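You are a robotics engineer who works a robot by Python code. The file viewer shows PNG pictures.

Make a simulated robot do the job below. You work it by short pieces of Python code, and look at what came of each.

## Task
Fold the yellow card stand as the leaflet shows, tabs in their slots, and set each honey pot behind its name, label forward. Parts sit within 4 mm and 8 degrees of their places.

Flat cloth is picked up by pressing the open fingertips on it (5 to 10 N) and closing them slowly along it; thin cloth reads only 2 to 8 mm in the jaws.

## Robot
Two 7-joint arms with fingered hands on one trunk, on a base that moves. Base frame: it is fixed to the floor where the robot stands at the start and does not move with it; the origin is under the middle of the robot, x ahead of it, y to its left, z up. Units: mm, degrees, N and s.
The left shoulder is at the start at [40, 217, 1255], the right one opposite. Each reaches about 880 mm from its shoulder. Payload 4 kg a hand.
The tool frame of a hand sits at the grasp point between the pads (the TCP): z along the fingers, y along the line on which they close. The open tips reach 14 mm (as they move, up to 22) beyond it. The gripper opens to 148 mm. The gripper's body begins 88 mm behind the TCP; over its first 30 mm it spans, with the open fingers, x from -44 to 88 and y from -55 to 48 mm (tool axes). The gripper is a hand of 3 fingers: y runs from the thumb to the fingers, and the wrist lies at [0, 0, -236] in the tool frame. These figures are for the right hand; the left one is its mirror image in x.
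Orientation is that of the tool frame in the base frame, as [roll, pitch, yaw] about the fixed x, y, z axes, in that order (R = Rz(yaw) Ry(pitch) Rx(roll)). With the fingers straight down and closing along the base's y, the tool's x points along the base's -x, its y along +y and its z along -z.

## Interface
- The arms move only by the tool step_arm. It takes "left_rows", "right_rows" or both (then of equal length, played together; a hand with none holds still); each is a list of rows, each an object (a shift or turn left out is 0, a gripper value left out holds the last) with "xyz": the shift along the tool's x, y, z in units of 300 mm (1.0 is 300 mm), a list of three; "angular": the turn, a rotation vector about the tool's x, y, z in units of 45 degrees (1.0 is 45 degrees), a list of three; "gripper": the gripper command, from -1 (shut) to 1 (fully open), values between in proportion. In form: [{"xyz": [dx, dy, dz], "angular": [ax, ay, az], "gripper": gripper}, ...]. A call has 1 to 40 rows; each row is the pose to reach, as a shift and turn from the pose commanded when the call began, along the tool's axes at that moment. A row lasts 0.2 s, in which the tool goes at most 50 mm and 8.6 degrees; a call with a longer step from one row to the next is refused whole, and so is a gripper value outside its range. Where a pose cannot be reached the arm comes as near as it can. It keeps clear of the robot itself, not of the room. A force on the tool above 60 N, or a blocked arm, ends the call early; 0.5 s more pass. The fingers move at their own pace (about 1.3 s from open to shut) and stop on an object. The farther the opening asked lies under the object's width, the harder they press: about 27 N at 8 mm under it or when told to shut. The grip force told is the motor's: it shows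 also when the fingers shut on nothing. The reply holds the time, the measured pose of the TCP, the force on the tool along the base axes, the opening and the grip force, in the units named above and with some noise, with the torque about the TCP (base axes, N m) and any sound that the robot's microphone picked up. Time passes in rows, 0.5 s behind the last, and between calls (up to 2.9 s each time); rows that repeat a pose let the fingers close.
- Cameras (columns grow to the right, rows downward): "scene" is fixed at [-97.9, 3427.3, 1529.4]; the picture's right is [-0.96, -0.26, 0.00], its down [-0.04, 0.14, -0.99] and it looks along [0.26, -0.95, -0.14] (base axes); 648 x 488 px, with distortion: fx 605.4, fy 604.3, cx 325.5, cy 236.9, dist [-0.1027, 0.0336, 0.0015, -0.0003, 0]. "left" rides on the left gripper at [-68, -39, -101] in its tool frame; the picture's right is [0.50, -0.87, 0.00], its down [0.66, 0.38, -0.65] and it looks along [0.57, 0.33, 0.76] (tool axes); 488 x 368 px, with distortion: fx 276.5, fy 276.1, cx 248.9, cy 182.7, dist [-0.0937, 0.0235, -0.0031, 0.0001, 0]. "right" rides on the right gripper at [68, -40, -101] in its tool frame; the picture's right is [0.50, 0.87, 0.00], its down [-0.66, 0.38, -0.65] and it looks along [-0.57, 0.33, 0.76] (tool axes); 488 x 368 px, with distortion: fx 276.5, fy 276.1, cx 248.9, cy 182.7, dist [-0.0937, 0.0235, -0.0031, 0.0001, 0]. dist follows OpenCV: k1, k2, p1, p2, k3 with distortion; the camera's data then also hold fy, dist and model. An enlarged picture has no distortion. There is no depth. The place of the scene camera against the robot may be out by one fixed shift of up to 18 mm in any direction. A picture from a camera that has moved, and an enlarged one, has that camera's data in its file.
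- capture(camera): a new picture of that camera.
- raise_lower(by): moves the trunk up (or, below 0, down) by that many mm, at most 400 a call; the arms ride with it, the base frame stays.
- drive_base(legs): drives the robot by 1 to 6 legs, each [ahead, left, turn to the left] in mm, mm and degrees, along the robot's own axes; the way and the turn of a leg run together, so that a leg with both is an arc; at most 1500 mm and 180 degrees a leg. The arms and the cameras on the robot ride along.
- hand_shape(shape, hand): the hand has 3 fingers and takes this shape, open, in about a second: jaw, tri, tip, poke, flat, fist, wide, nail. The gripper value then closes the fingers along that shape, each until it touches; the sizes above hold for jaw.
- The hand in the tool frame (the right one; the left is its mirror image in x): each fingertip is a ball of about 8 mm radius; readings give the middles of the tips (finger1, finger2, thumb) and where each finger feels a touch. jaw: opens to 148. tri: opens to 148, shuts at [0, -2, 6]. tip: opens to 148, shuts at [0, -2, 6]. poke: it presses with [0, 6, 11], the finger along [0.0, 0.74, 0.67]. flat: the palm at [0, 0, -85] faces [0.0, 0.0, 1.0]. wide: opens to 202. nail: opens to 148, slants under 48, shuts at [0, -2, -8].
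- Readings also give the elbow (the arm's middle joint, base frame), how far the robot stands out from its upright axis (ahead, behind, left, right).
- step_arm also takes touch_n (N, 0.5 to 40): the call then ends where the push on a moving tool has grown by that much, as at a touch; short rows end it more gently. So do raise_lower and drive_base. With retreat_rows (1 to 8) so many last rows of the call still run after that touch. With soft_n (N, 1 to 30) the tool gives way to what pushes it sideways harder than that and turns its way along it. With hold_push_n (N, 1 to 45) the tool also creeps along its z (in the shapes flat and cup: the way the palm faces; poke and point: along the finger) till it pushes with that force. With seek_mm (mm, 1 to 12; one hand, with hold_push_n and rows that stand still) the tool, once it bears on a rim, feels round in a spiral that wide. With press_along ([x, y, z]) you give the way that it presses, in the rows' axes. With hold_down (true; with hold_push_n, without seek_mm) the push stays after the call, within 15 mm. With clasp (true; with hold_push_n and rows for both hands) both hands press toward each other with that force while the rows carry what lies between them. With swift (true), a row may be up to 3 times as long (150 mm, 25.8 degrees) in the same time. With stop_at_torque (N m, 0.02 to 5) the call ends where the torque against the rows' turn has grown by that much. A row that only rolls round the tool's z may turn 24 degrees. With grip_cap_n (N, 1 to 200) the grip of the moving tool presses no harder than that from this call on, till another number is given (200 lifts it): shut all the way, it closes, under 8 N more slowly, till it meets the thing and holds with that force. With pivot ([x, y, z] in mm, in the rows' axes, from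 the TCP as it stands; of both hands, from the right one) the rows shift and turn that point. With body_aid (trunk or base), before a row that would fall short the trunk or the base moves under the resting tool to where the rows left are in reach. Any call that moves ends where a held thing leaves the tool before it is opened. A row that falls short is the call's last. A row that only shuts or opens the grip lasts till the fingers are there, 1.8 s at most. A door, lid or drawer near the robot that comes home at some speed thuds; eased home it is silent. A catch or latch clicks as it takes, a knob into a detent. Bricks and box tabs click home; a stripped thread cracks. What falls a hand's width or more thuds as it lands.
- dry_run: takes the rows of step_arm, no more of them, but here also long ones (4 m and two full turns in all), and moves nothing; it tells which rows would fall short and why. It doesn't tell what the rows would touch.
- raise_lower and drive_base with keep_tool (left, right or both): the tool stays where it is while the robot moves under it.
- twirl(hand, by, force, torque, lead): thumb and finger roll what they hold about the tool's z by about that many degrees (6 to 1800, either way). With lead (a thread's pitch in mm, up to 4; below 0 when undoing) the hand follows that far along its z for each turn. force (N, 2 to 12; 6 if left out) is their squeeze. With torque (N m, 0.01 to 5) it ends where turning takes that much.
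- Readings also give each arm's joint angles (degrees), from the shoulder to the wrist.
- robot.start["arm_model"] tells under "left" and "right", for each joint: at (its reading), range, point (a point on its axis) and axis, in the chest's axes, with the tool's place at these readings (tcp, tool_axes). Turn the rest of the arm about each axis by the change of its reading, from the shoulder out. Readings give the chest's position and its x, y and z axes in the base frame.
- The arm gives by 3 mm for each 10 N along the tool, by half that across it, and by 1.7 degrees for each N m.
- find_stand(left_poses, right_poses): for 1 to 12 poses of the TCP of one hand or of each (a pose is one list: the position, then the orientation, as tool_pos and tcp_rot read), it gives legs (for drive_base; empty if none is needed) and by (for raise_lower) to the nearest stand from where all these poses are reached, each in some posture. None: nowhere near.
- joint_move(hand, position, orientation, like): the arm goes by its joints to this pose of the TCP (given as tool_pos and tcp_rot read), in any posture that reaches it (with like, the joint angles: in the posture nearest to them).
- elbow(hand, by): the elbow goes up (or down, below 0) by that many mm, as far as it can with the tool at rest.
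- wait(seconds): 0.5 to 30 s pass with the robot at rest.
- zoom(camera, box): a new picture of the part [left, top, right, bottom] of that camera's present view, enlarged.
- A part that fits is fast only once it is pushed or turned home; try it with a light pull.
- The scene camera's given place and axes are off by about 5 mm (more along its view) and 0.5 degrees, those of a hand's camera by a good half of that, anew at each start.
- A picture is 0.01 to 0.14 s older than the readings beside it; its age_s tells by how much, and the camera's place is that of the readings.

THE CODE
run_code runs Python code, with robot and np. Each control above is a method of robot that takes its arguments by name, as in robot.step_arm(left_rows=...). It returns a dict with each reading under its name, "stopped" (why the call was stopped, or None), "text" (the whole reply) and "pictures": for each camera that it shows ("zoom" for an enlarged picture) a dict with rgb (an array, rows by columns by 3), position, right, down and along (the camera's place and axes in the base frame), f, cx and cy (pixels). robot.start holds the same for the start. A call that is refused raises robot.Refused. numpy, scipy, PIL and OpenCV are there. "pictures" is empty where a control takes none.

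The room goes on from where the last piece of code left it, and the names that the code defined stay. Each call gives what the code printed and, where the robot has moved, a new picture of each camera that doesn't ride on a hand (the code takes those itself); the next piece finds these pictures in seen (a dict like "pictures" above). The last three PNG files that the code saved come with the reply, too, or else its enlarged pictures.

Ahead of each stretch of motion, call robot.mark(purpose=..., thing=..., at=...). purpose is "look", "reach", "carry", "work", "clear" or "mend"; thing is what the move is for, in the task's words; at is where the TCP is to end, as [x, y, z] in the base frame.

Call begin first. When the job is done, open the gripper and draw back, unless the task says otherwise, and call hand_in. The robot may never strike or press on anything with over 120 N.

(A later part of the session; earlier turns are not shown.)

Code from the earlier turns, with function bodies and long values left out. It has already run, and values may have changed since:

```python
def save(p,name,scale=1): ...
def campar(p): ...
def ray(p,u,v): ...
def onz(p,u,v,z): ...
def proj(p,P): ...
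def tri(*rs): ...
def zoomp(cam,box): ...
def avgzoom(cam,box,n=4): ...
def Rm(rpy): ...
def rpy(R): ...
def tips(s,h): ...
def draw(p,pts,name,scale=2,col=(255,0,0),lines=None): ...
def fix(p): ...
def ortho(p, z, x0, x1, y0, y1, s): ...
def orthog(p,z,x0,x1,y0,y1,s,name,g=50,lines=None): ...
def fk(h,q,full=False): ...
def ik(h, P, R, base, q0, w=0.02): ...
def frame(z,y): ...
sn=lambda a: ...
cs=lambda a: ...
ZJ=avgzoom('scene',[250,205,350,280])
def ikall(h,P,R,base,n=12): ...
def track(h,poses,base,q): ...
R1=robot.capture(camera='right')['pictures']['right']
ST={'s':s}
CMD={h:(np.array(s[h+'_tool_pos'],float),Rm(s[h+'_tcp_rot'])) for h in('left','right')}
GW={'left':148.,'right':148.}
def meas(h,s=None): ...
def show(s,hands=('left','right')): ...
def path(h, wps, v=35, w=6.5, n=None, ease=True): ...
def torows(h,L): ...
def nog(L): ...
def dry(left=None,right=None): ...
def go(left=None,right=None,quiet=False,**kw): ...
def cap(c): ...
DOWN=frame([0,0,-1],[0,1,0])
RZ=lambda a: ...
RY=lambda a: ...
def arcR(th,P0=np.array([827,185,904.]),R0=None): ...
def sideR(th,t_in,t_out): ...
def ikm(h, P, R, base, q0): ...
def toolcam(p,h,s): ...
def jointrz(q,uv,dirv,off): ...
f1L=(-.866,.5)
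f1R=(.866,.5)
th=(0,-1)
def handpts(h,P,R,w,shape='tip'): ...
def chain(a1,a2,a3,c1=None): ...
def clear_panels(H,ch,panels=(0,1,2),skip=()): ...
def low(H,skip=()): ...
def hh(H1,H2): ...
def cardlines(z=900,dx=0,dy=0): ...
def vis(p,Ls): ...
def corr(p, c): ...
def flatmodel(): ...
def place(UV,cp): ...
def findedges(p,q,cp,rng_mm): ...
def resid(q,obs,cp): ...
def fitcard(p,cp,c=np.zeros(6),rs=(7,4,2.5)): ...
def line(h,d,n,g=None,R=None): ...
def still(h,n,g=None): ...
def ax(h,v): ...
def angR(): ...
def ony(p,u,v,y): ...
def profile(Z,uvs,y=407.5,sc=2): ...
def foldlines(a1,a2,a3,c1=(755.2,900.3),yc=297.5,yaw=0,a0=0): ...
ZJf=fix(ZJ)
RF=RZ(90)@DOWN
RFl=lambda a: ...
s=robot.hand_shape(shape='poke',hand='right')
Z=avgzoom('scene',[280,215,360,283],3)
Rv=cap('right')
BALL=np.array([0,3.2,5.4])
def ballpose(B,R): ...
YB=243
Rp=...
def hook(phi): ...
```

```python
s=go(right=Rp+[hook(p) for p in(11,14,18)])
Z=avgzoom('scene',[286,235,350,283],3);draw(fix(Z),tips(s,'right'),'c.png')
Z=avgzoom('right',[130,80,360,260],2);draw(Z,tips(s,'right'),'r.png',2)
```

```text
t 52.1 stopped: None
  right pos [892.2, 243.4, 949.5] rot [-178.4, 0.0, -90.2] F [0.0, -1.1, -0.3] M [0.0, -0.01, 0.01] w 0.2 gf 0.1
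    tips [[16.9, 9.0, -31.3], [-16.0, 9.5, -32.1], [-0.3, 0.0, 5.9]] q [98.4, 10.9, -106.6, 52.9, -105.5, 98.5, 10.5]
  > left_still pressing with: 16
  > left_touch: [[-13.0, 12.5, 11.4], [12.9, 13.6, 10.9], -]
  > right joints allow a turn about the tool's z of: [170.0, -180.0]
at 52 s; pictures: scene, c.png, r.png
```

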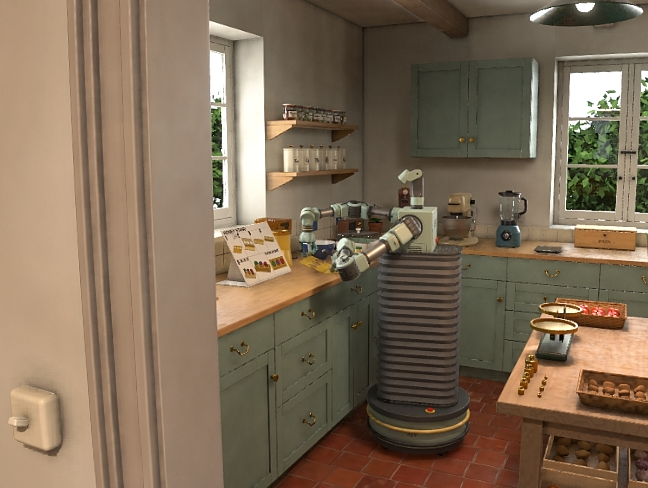

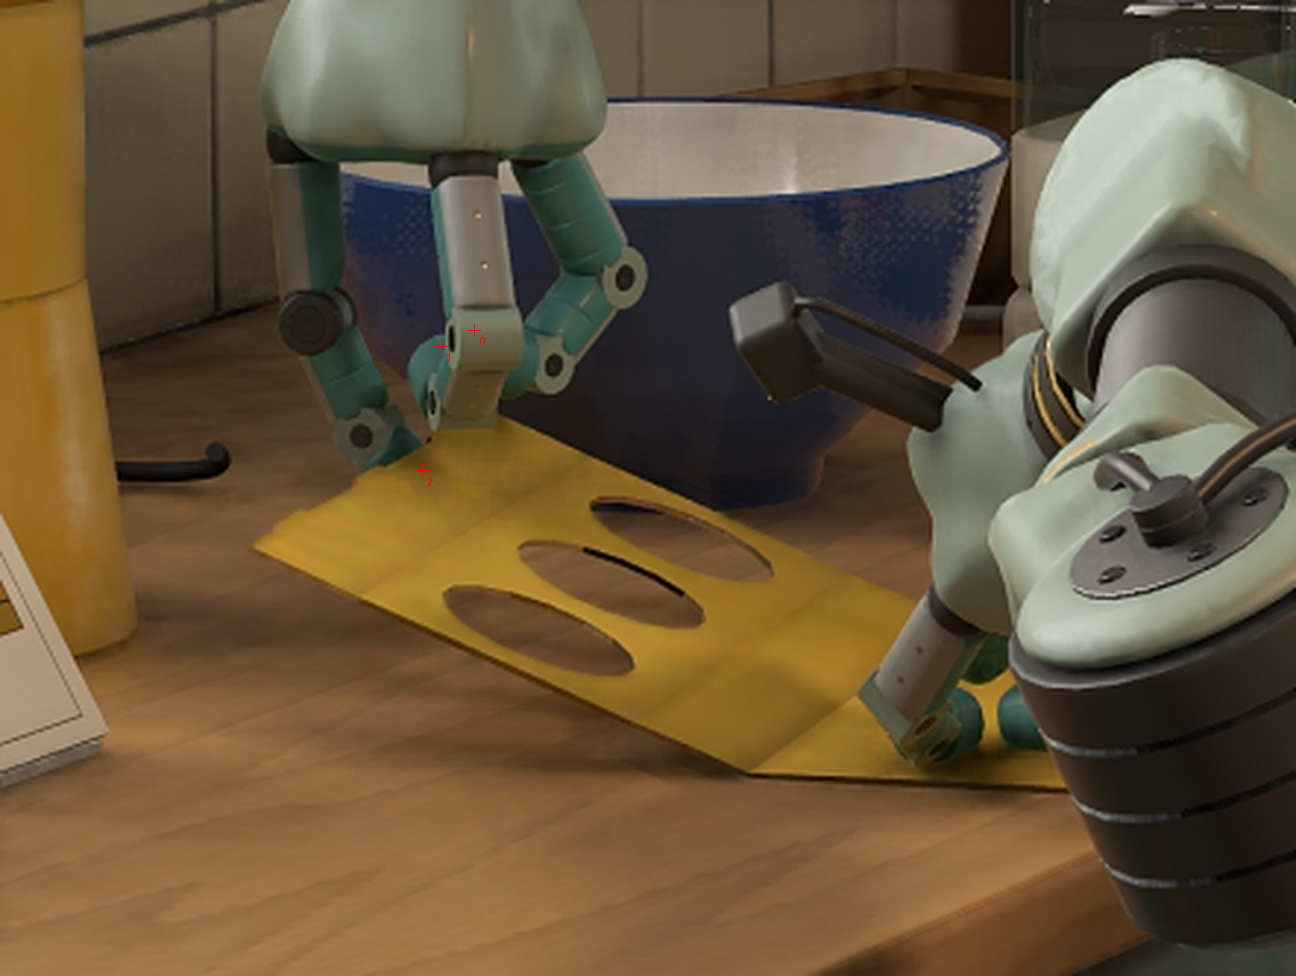

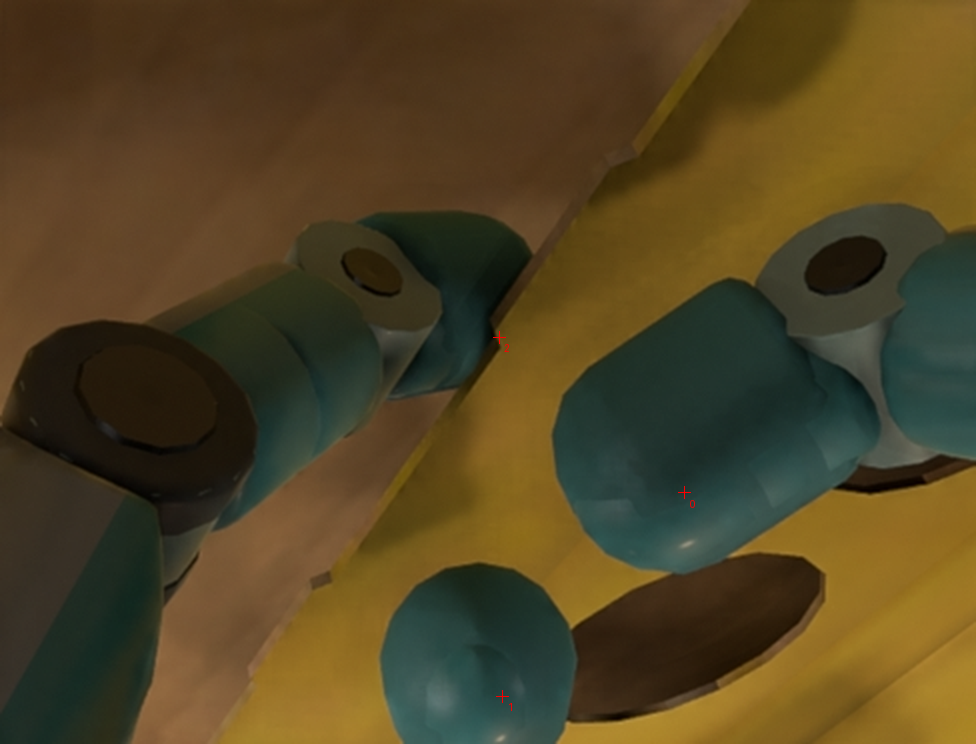

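```python
BALL=np.array([0,0,5.8])
robot.mark(purpose='work',thing='yellow card stand: fold the back wall up',at=[722,243,1040])
s=go(right=[hook(p) for p in(19,22,26,31,36,42,48,54,60)])
Z=avgzoom('scene',[292,220,372,283],2);draw(fix(Z),tips(s,'right'),'c.png');ZA60=Z
Z=avgzoom('right',[130,80,360,260],2);draw(Z,tips(s,'right'),'r.png',2)
```

```text
t 54.4 stopped: None
  right pos [821.9, 244.4, 1024.7] rot [-168.2, 0.3, -90.4] F [0.2, -0.1, 0.1] M [-0.02, -0.02, -0.03] w 0.2 gf 0.0
    tips [[16.9, 9.0, -31.3], [-16.0, 9.5, -32.1], [-0.3, 0.0, 5.9]] q [108.8, 23.6, -102.8, 89.4, -112.4, 95.7, 36.3]
  > left_still pressing with: 16
  > left_touch: [[-12.2, 13.0, 10.8], [13.2, 13.1, 10.5], -]
  > right_touch: [-, -, [0.1, 5.9, 2.7]]
  > right joints allow a turn about the tool's z of: [160.0, -210.0]
at 54 s; pictures: scene, c.png, r.png
```

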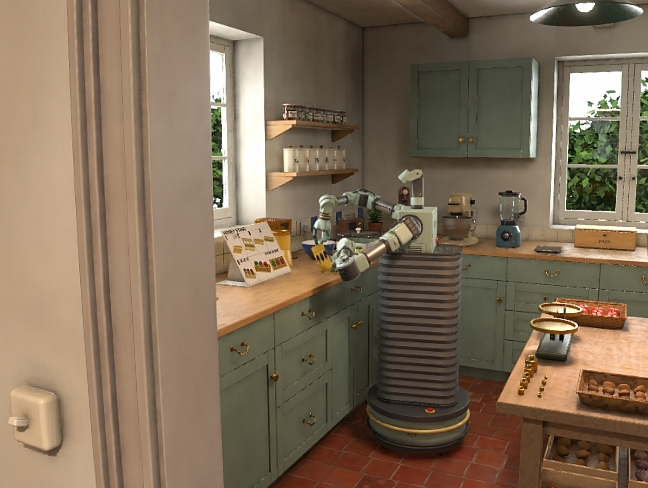

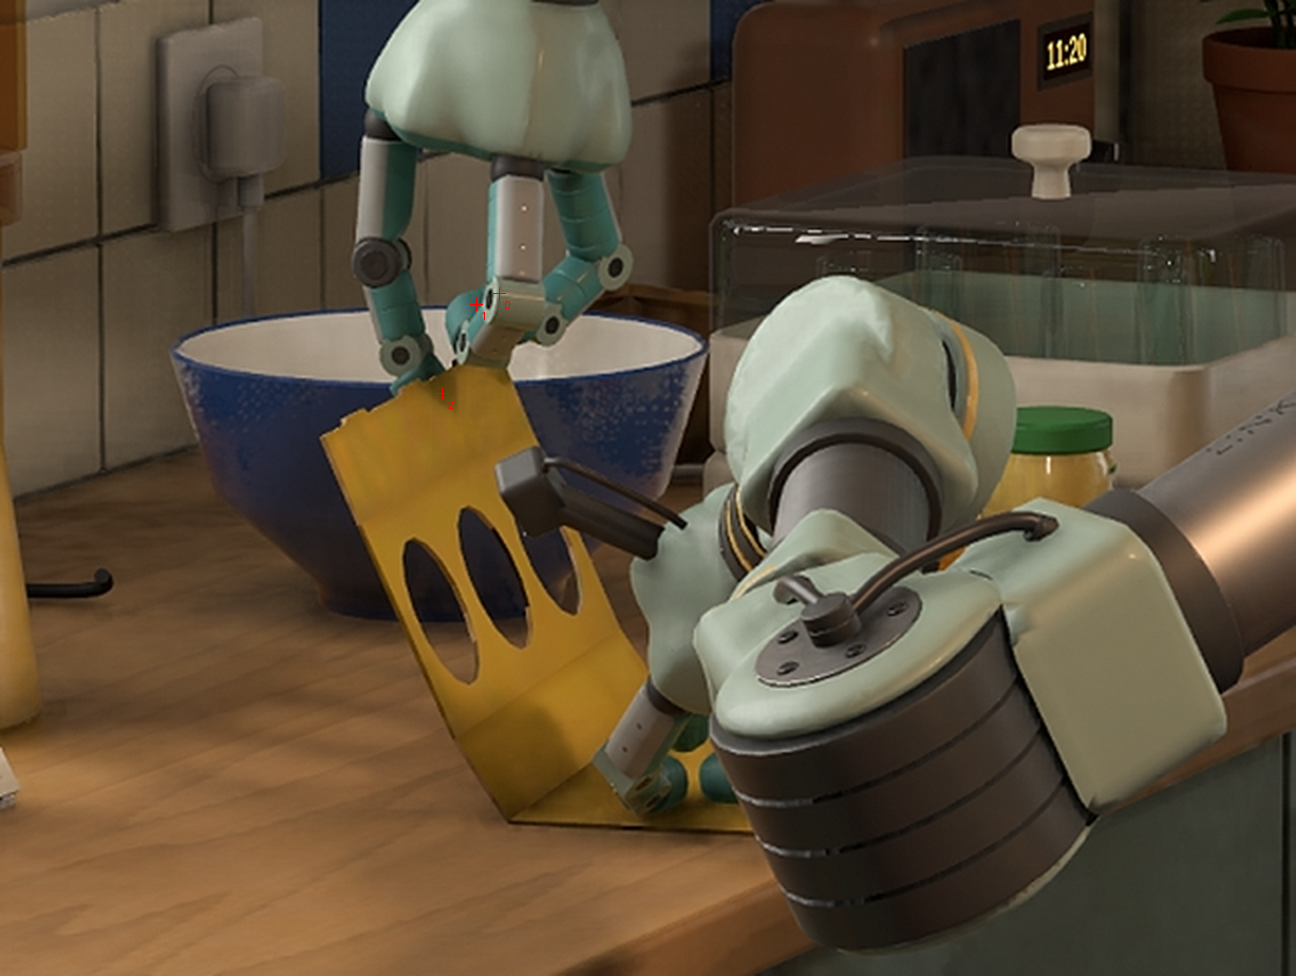

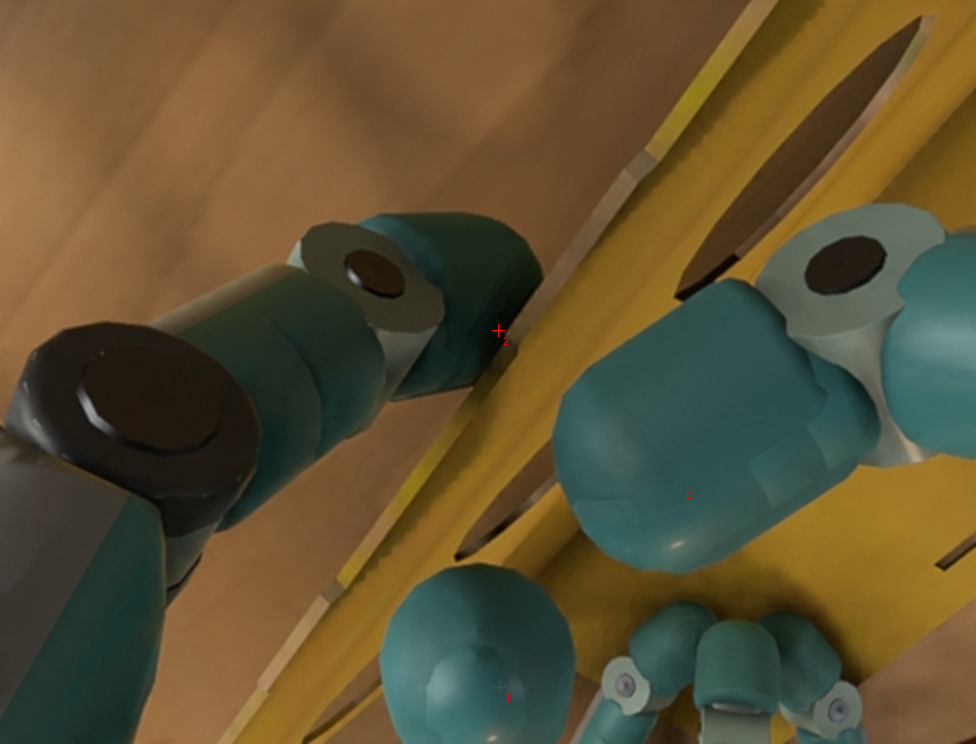

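```python
profile(ZA60,[(512,822),(453,738),(355,519),(321,437)])
HL=handpts('left',*meas('left'),8);print(HL[1][-1])
for a in(90,95,100,105): print(a,clear_panels(HL,chain(a,13,3,(755.2,901))))
def hook(phi):
    r=np.interp(phi,[60,80,110],[137.5,137,136.5]);lean=np.interp(phi,[60,108],[12,28])
    return ballpose([755.2+r*cs(phi),YB,900.3+r*sn(phi)],RFl(lean))
print(hh(HL,handpts('right',*hook(106)[:2],16)))
t=dry(right=[hook(p) for p in(64,70,76,82,88,94,99,103,106)])
```

```text
[[752.4, 898.8], [773.3, 927.0], [808.0, 1001.4], [820.0, 1029.2]] len [35.06 82.08 30.35] ang [53.38 65.   66.67]
[ 730.78  447.86 1018.33]
90 (24.8, 'cam', 2)
95 (22.7, 'th1', 1)
100 (14.1, 'th1', 1)
105 (5.3, 'th0', 1)
(87.2, 'th0', 'fB1')
every row is in reach
right fingertips at the last pose, as now bent (base frame): [[692.0, 227.0, 1062.0], [691.0, 260.0, 1061.0], [718.0, 244.0, 1032.0]]
at 54 s; pictures: scene
```

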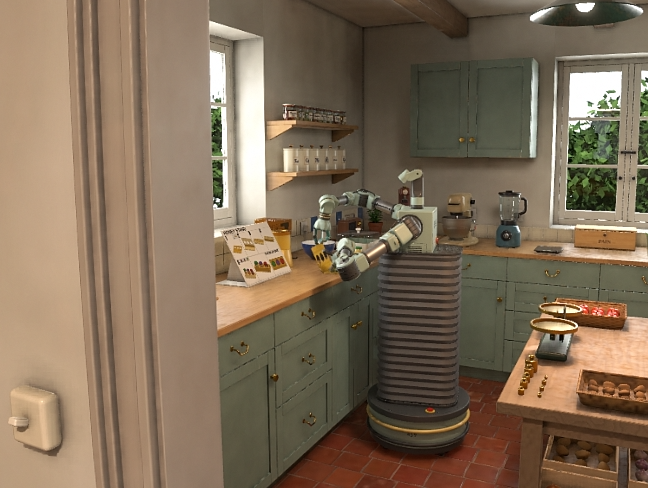

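```python
def hook(phi):
    r=np.interp(phi,[60,80,113],[137.5,137,136.5]);lean=np.interp(phi,[60,113],[12,29])
    return ballpose([755.2+r*cs(phi),YB,900.3+r*sn(phi)],RFl(lean))
Rp=[hook(p) for p in(63,68,74,81,88,95,101,106,110,113)]
t=dry(right=Rp)
if 'every row' in t:
    s=go(right=Rp)
    Z=avgzoom('scene',[292,220,372,283],2);draw(fix(Z),tips(s,'right'),'c.png');ZA113=Z
    save(cap('left'),'l.png',2);save(cap('right'),'r.png',2)
```

```text
every row is in reach
right fingertips at the last pose, as now bent (base frame): [[676.0, 227.0, 1055.0], [675.0, 260.0, 1055.0], [702.0, 244.0, 1026.0]]
t 56.9 stopped: None
  right pos [698.9, 242.6, 1031.9] rot [-151.1, 0.1, -90.4] F [0.8, 0.3, 0.7] M [0.01, 0.0, 0.04] w 0.2 gf 0.0
    tips [[16.9, 9.0, -31.3], [-16.0, 9.5, -32.1], [-0.3, 0.0, 5.9]] q [113.8, 29.9, -101.8, 132.7, -133.8, 99.7, 74.2]
  > left_still pressing with: 16
  > left_touch: [[-12.8, 12.0, 11.1], [13.7, 12.8, 10.8], -]
  > right_touch: [-, -, [-0.2, 7.6, 6.1]]
  > right joints allow a turn about the tool's z of: [130.0, -280.0]
at 57 s; pictures: scene, c.png, l.png, r.png
```

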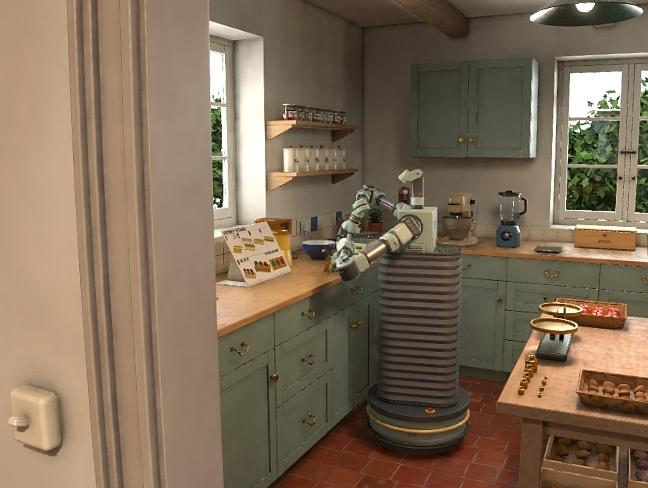

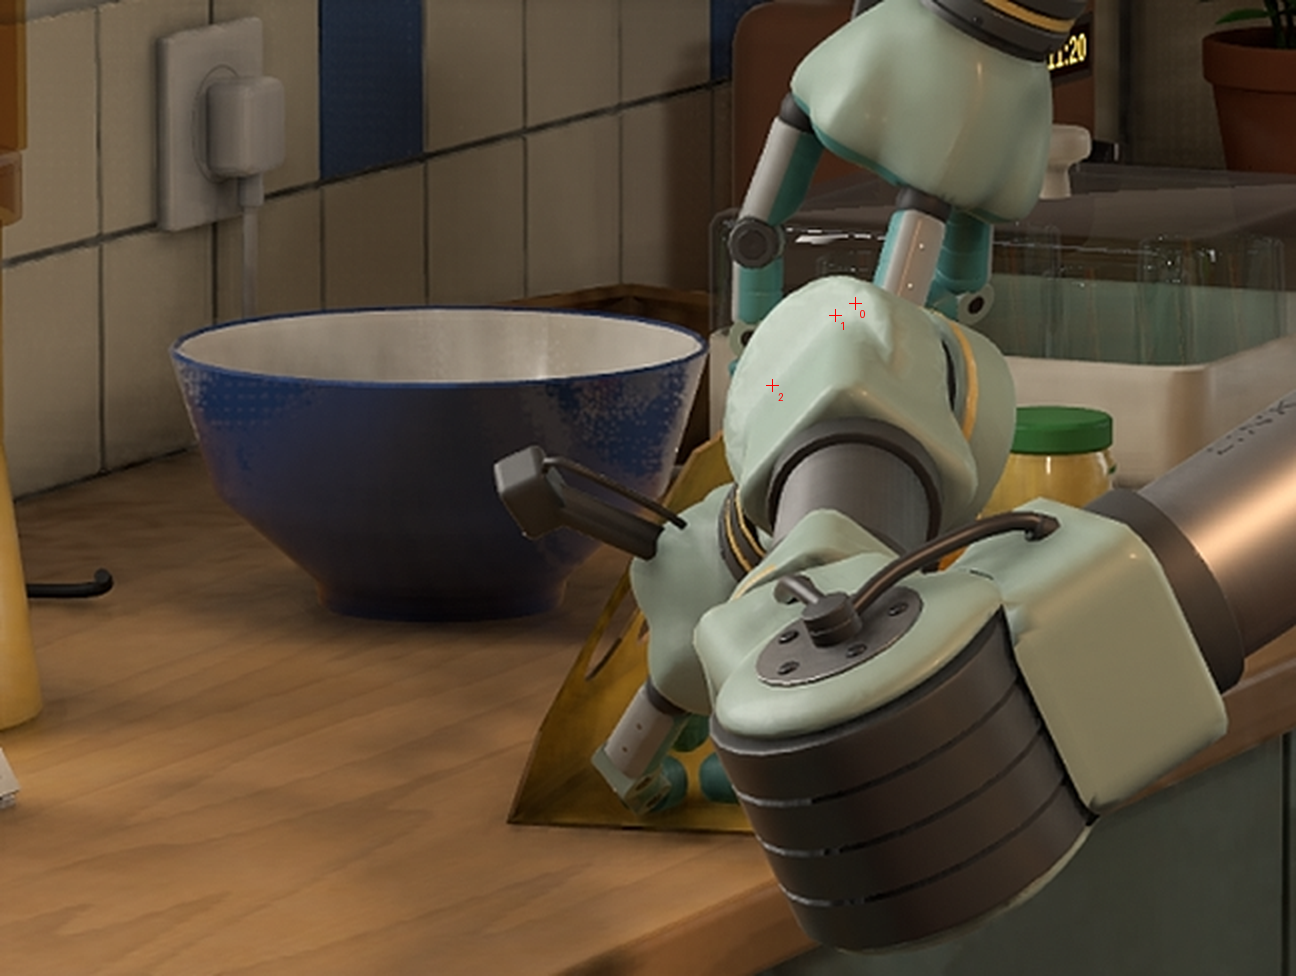

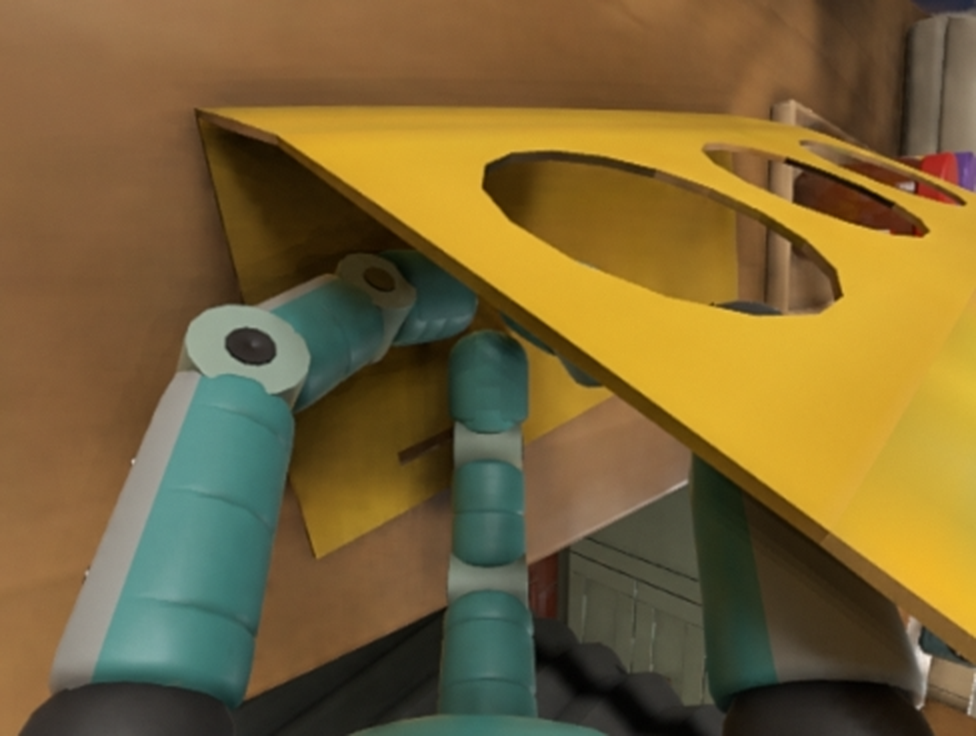

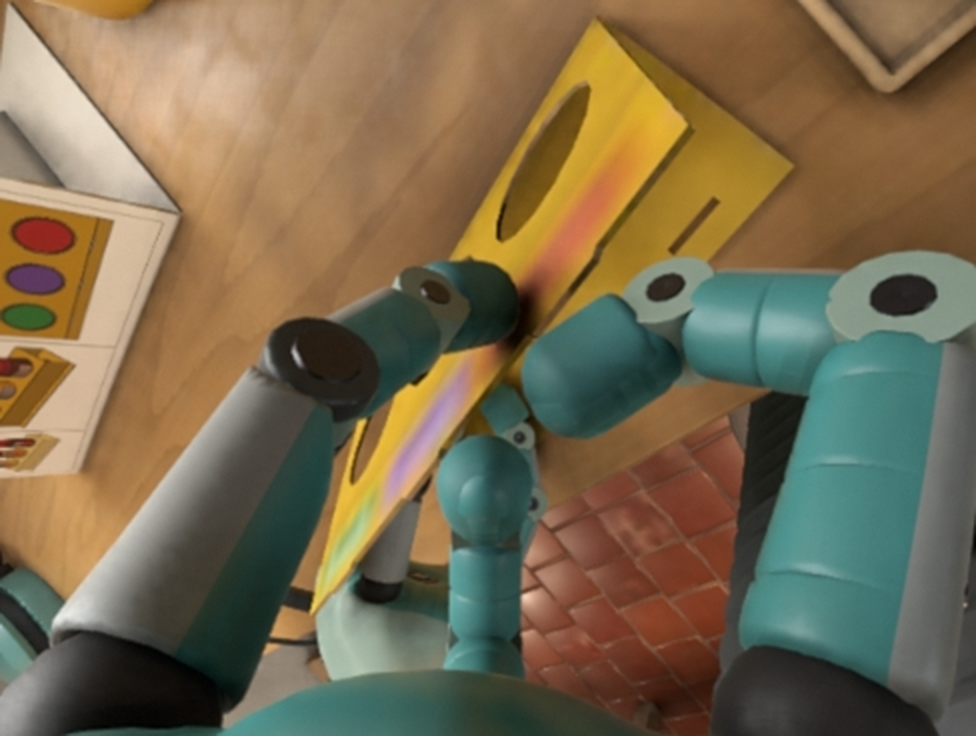

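```python
profile(ZA113,[(510,823),(537,733),(652,527)])
robot.mark(purpose='clear',thing='yellow card stand: ease off the flap',at=[795,243,1075])
Rp=[hook(p) for p in(110,105,99,93,87,81,76)]+[ballpose([795,YB,1040],RFl(15)),ballpose([799,YB,1055],RFl(14)),ballpose([797,YB,1070],RFl(13))]
s=go(right=Rp)
Z=avgzoom('scene',[292,220,372,283],3);draw(fix(Z),tips(s,'right'),'c.png');ZB113=Z
Lv=cap('left');Rv=cap('right');save(Lv,'l.png',2);save(Rv,'r.png',2)
```

```text
[[753.1, 898.4], [743.6, 930.3], [703.2, 1003.4]] len [33.22 83.56] ang [106.75 118.92]
t 59.5 stopped: None
  right pos [794.6, 242.0, 1076.3] rot [-167.0, 0.3, -90.3] F [-0.9, 0.2, 0.2] M [-0.01, 0.02, 0.01] w 0.2 gf 0.0
    tips [[16.9, 9.0, -31.3], [-16.0, 9.5, -32.1], [-0.3, 0.0, 5.9]] q [114.5, 25.6, -100.8, 94.8, -111.0, 100.3, 37.5]
  > left_still pressing with: 16
  > left_touch: [[-13.9, 12.9, 11.1], [13.0, 13.5, 10.9], -]
  > right joints allow a turn about the tool's z of: [160.0, -210.0]
at 60 s; pictures: scene, c.png, l.png, r.png
```

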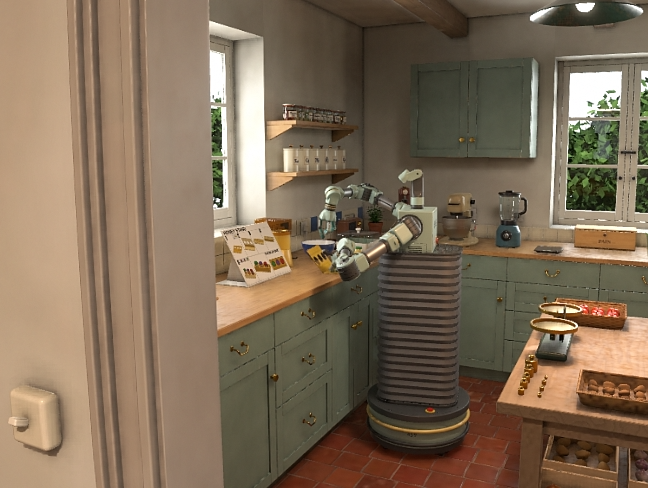

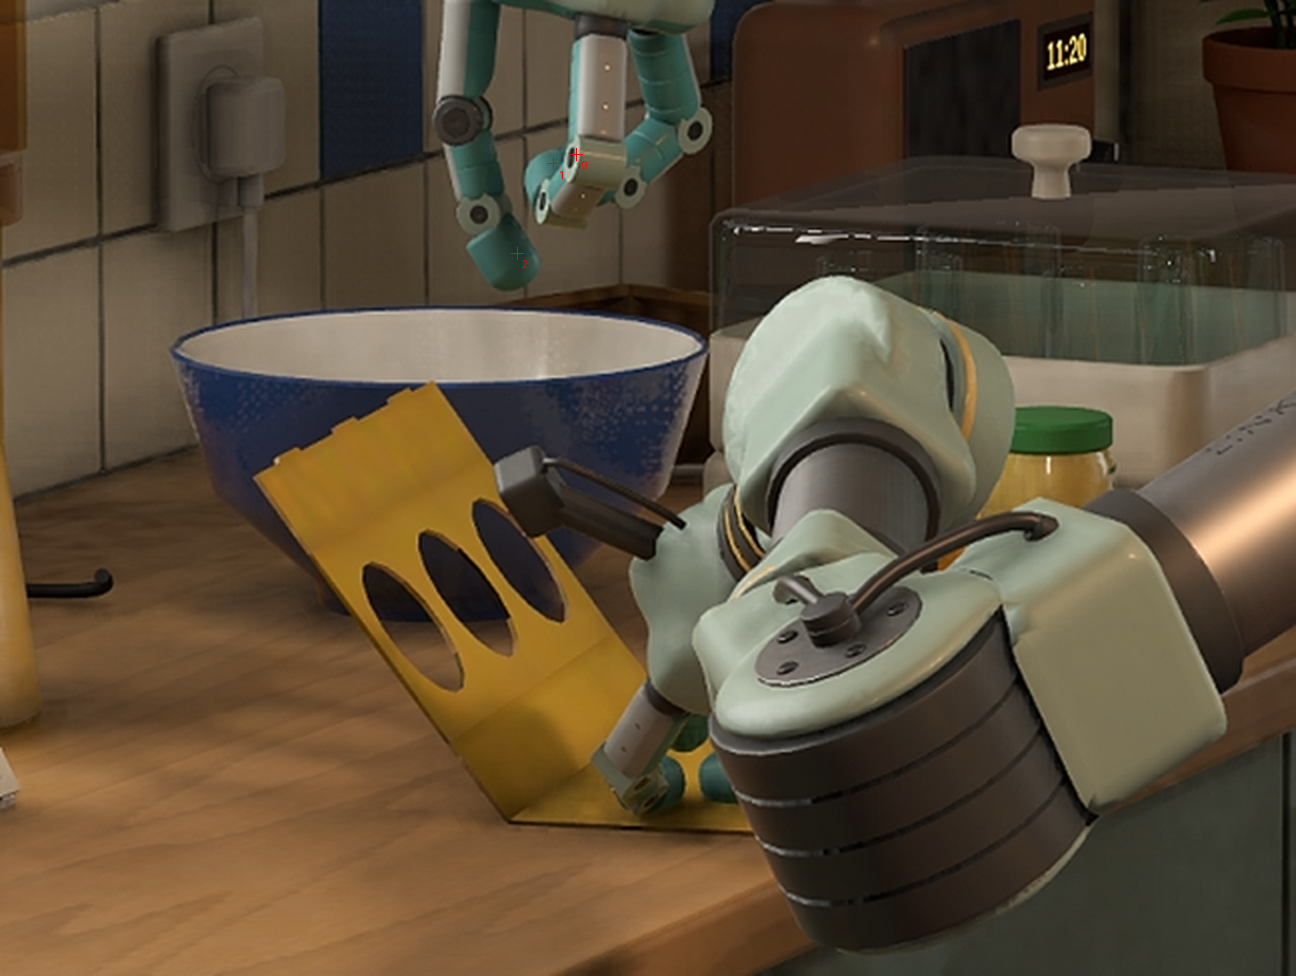

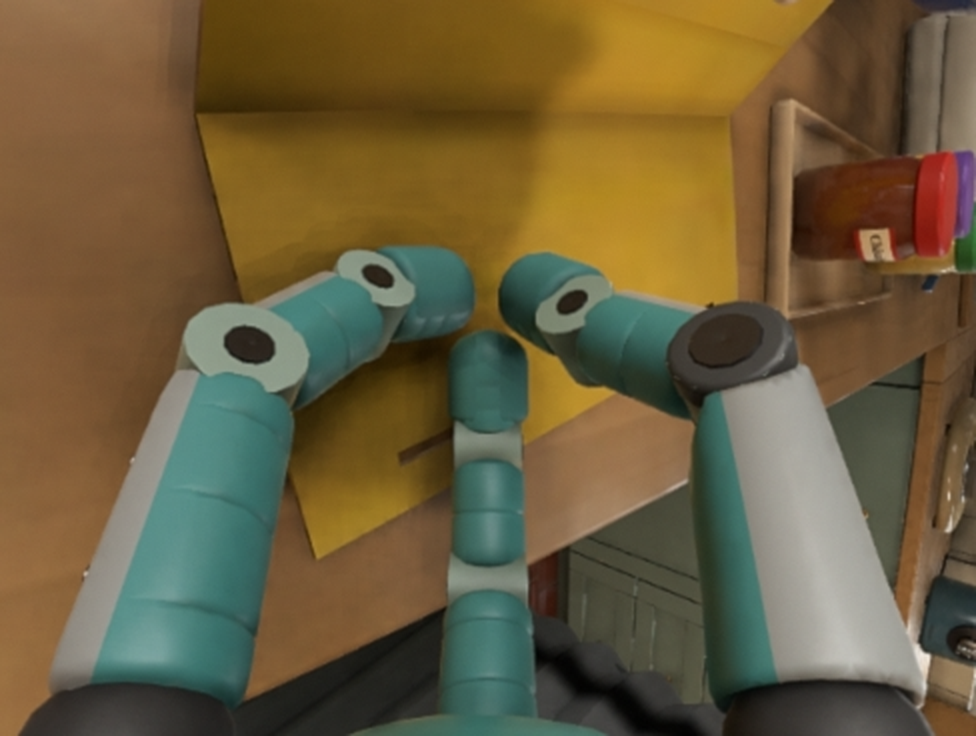

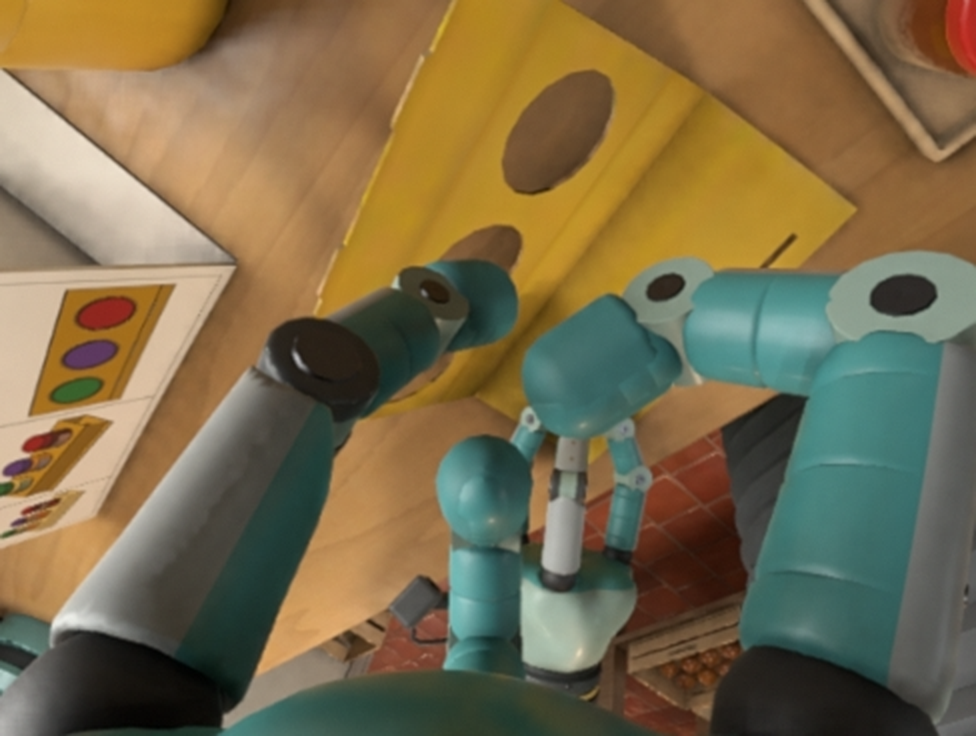

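```python
profile(ZB113,[(510,822),(449,747),(304,552),(254,479)])
qL=toolcam(Lv,'left',s)
for nm,d,uvs in [('f1',f1L,[(250,343),(377,277)]),('th',th,[(720,341),(573,302)])]: print(nm,[jointrz(qL,uv,d,9) for uv in uvs])
RJ=lambda a:RY(-a)@RZ(30)@DOWN     # two fingers toward the card, one toward the robot
robot.mark(purpose='reach',thing='yellow card stand: base panel',at=[700,228,917])
Rp=path('right',[([740,232,1030],RY(-17)@RZ(62)@DOWN,50),([700,228,940],RJ(22),0)],n=12)
HL=handpts('left',*meas('left'),8);ch=chain(50,3,1,(755.2,901))
print([(clear_panels(handpts('right',*a),ch)[0],hh(handpts('right',*a),HL)[0]) for a in [(CMD['right'][0],CMD['right'][1],148)]+[(b[0],b[1],w) for b,w in zip(Rp,np.r_[np.linspace(130,0,8),0,0,0,0])]])
t=dry(right=Rp+[(np.array([700,228,915.]),RJ(22),0)])
```

```text
[[753.1, 898.8], [774.8, 923.8], [826.3, 989.1], [844.0, 1013.6]] len [33.03 83.16 30.32] ang [49.1  51.73 54.09]
f1 [(np.float64(46.1), np.float64(-42.6)), (np.float64(32.0), np.float64(-14.1))]
th [(np.float64(41.9), np.float64(-39.7)), (np.float64(21.0), np.float64(-14.4))]
[(70.5, 83.9), (58.6, 85.3), (49.2, 86.7), (44.5, 87.8), (47.0, 88.9), (55.2, 90.2), (61.9, 89.5), (66.1, 86.6), (68.1, 82.0), (64.8, 76.4), (60.5, 72.8), (55.4, 71.2), (50.0, 69.8)]
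every row is in reach
right fingertips at the last pose, as now bent (base frame): [[670.0, 228.0, 938.0], [696.0, 246.0, 949.0], [702.0, 229.0, 910.0]]
at 60 s; pictures: scene
```

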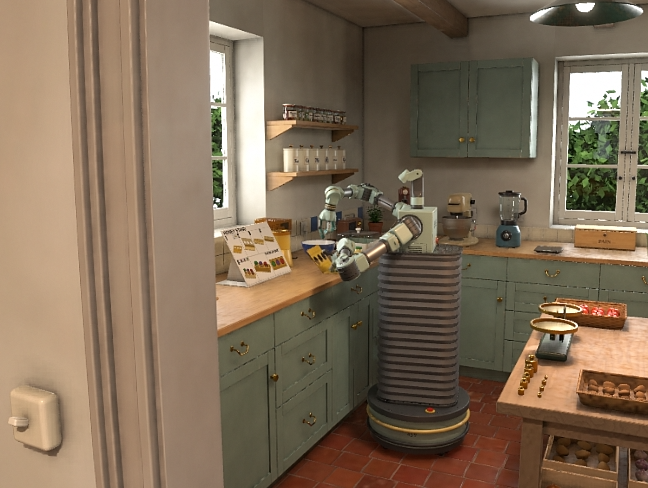

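```python
s=robot.hand_shape(shape='jaw',hand='right');ST['s']=s;GW['right']=148
Rp=[(b[0],b[1],w) for b,w in zip(Rp,np.r_[np.linspace(125,4,7),4,4,4,4,4])]
s=go(right=Rp,grip_cap_n=200)
Rv=cap('right');RJ1=Rv;SJ1=s;draw(Rv,tips(s,'right'),'r.png',2,lines=vis(Rv,foldlines(49,3,1,(757,900.3),293)))
s=go(right=line('right',[0,0,-33],11),touch_n=3)
s=go(right=still('right',4),hold_push_n=8,hold_down=True,press_along=ax('right',[0,0,-1]))
save(cap('left'),'l.png',2)
```

```text
t 63.4 stopped: None
  right pos [698.2, 229.3, 939.3] rot [-168.9, 18.8, -148.6] F [0.0, -0.8, 0.4] M [0.0, -0.02, 0.0] w 27.8 gf 0.0
    tips [[16.1, 8.6, 5.3], [-14.7, 9.4, 5.4], [0.4, -28.4, 6.2]] q [96.7, 33.2, -99.2, 130.3, -143.2, 103.0, 127.7]
  > left_still pressing with: 16
  > left_touch: [[-13.5, 12.5, 11.4], [13.9, 12.4, 11.5], -]
  > right joints allow a turn about the tool's z of: [70.0, -340.0]
t 66.7 stopped: stopped in row 10 (right hand): the force on the tool changed by as much as was asked; the commanded pose now lies on the row's line, as far along as the tool got
  right pos [700.5, 228.4, 918.0] rot [-168.9, 18.8, -148.6] F [0.8, -1.1, 1.8] M [-0.03, 0.02, 0.0] w 4.4 gf 0.0
    tips [[8.0, 3.7, 5.2], [-8.9, 4.9, 5.8], [-0.1, -10.5, 6.2]] q [93.9, 32.9, -100.6, 129.6, -146.4, 102.0, 128.4]
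  > left_still pressing with: 16
  > left_touch: [[-14.0, 12.4, 11.7], [14.5, 12.5, 11.5], -]
  > right_touch: [[6.3, 5.0, 13.9], -, -]
  > right joints allow a turn about the tool's z of: [60.0, -340.0]
  > stopped in row 10 (right hand): the force on the tool changed by as much as was asked; the commanded pose now lies on the row's line, as far along as the tool got
t 68.1 stopped: None
  right pos [700.2, 230.3, 915.9] rot [-168.9, 18.9, -148.3] F [-1.9, -0.9, 8.8] M [-0.02, 0.05, -0.03] w 4.6 gf 0.0
    tips [[6.3, 4.6, 5.8], [-8.9, 4.9, 5.8], [-0.1, -10.5, 6.2]] q [93.7, 33.0, -100.7, 129.7, -146.7, 101.9, 128.4]
  > left_mean force: [0.0, -0.21, 14.85]
  > left_still pressing with: 16
  > left_touch: [[-13.3, 13.3, 11.0], [13.8, 13.7, 11.3], -]
  > right_mean force: [-1.13, -0.59, 6.04]
  > right_still pressing with: 8
  > right_touch: [[7.9, 2.9, 12.7], -, -]
  > right joints allow a turn about the tool's z of: [60.0, -340.0]
at 68 s; pictures: scene, r.png, l.png
```

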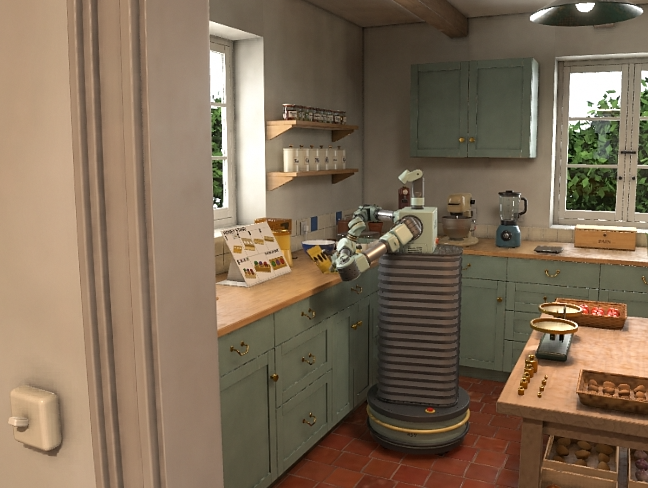

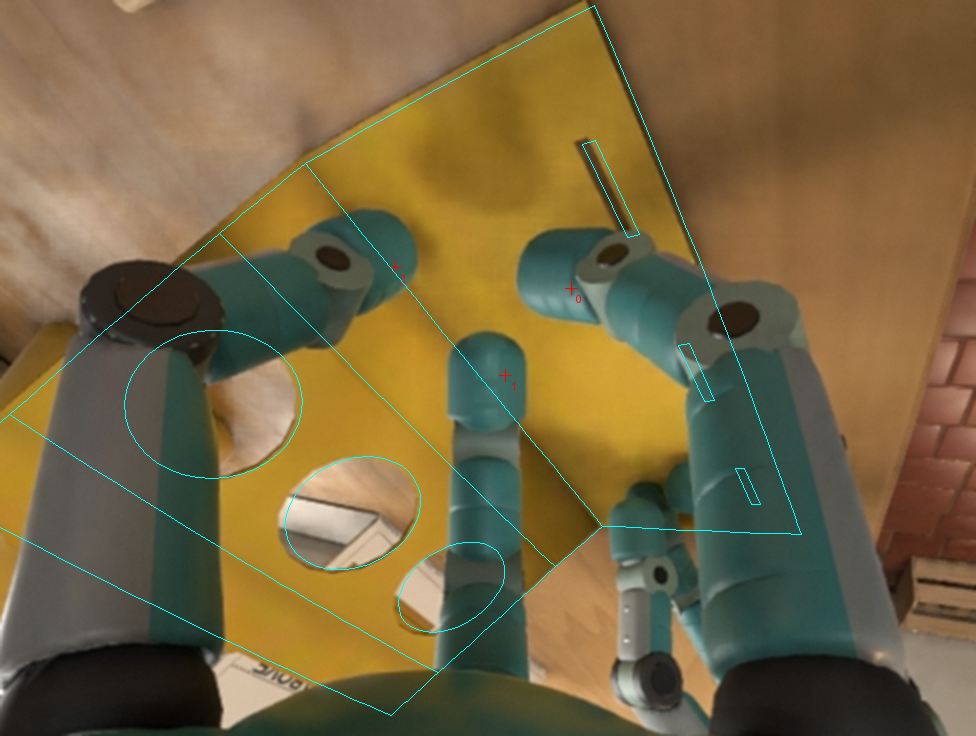

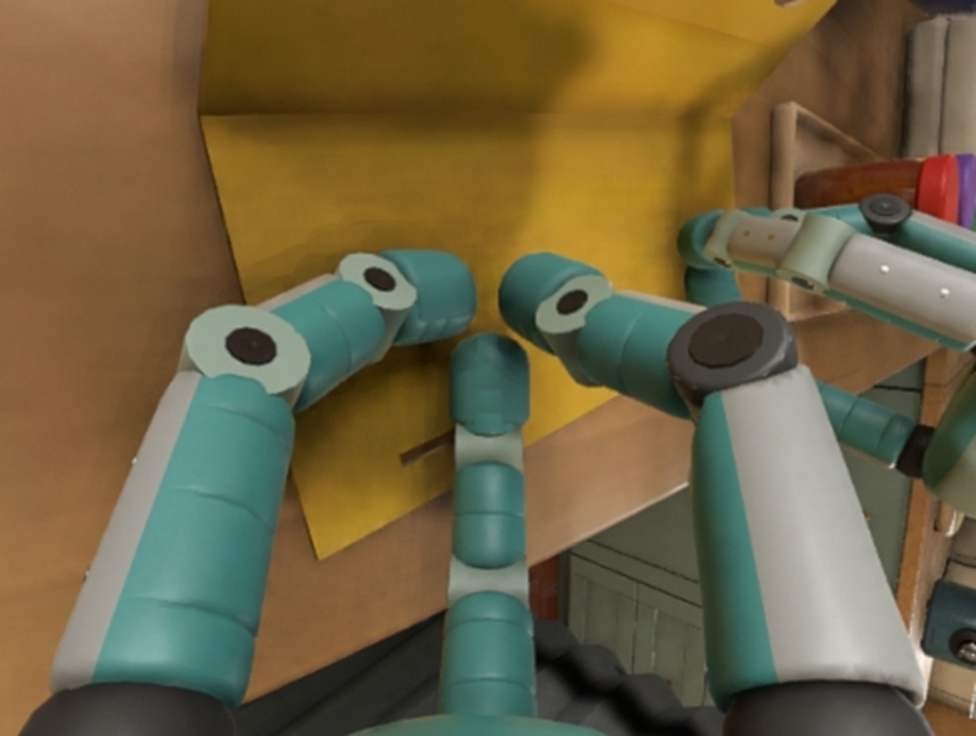

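```python
Rv=cap('right');save(Rv,'r.png',2)
qR=toolcam(RJ1,'right',SJ1)
for nm,d,uvs in [('f1 r18',f1R,[(735,320),(613,254)]),('th r28',th,[(147,300),(334,258)])]: print(nm,[jointrz(qR,uv,d,9) for uv in uvs])
Z=avgzoom('scene',[318,222,378,280],3);draw(fix(Z),tips(s,'right'),'c.png')
```

```text
f1 r18 [(np.float64(45.1), np.float64(-35.4)), (np.float64(30.7), np.float64(-2.9))]
th r28 [(np.float64(61.4), np.float64(-41.9)), (np.float64(41.3), np.float64(-13.6))]
at 68 s; pictures: r.png, c.png
```

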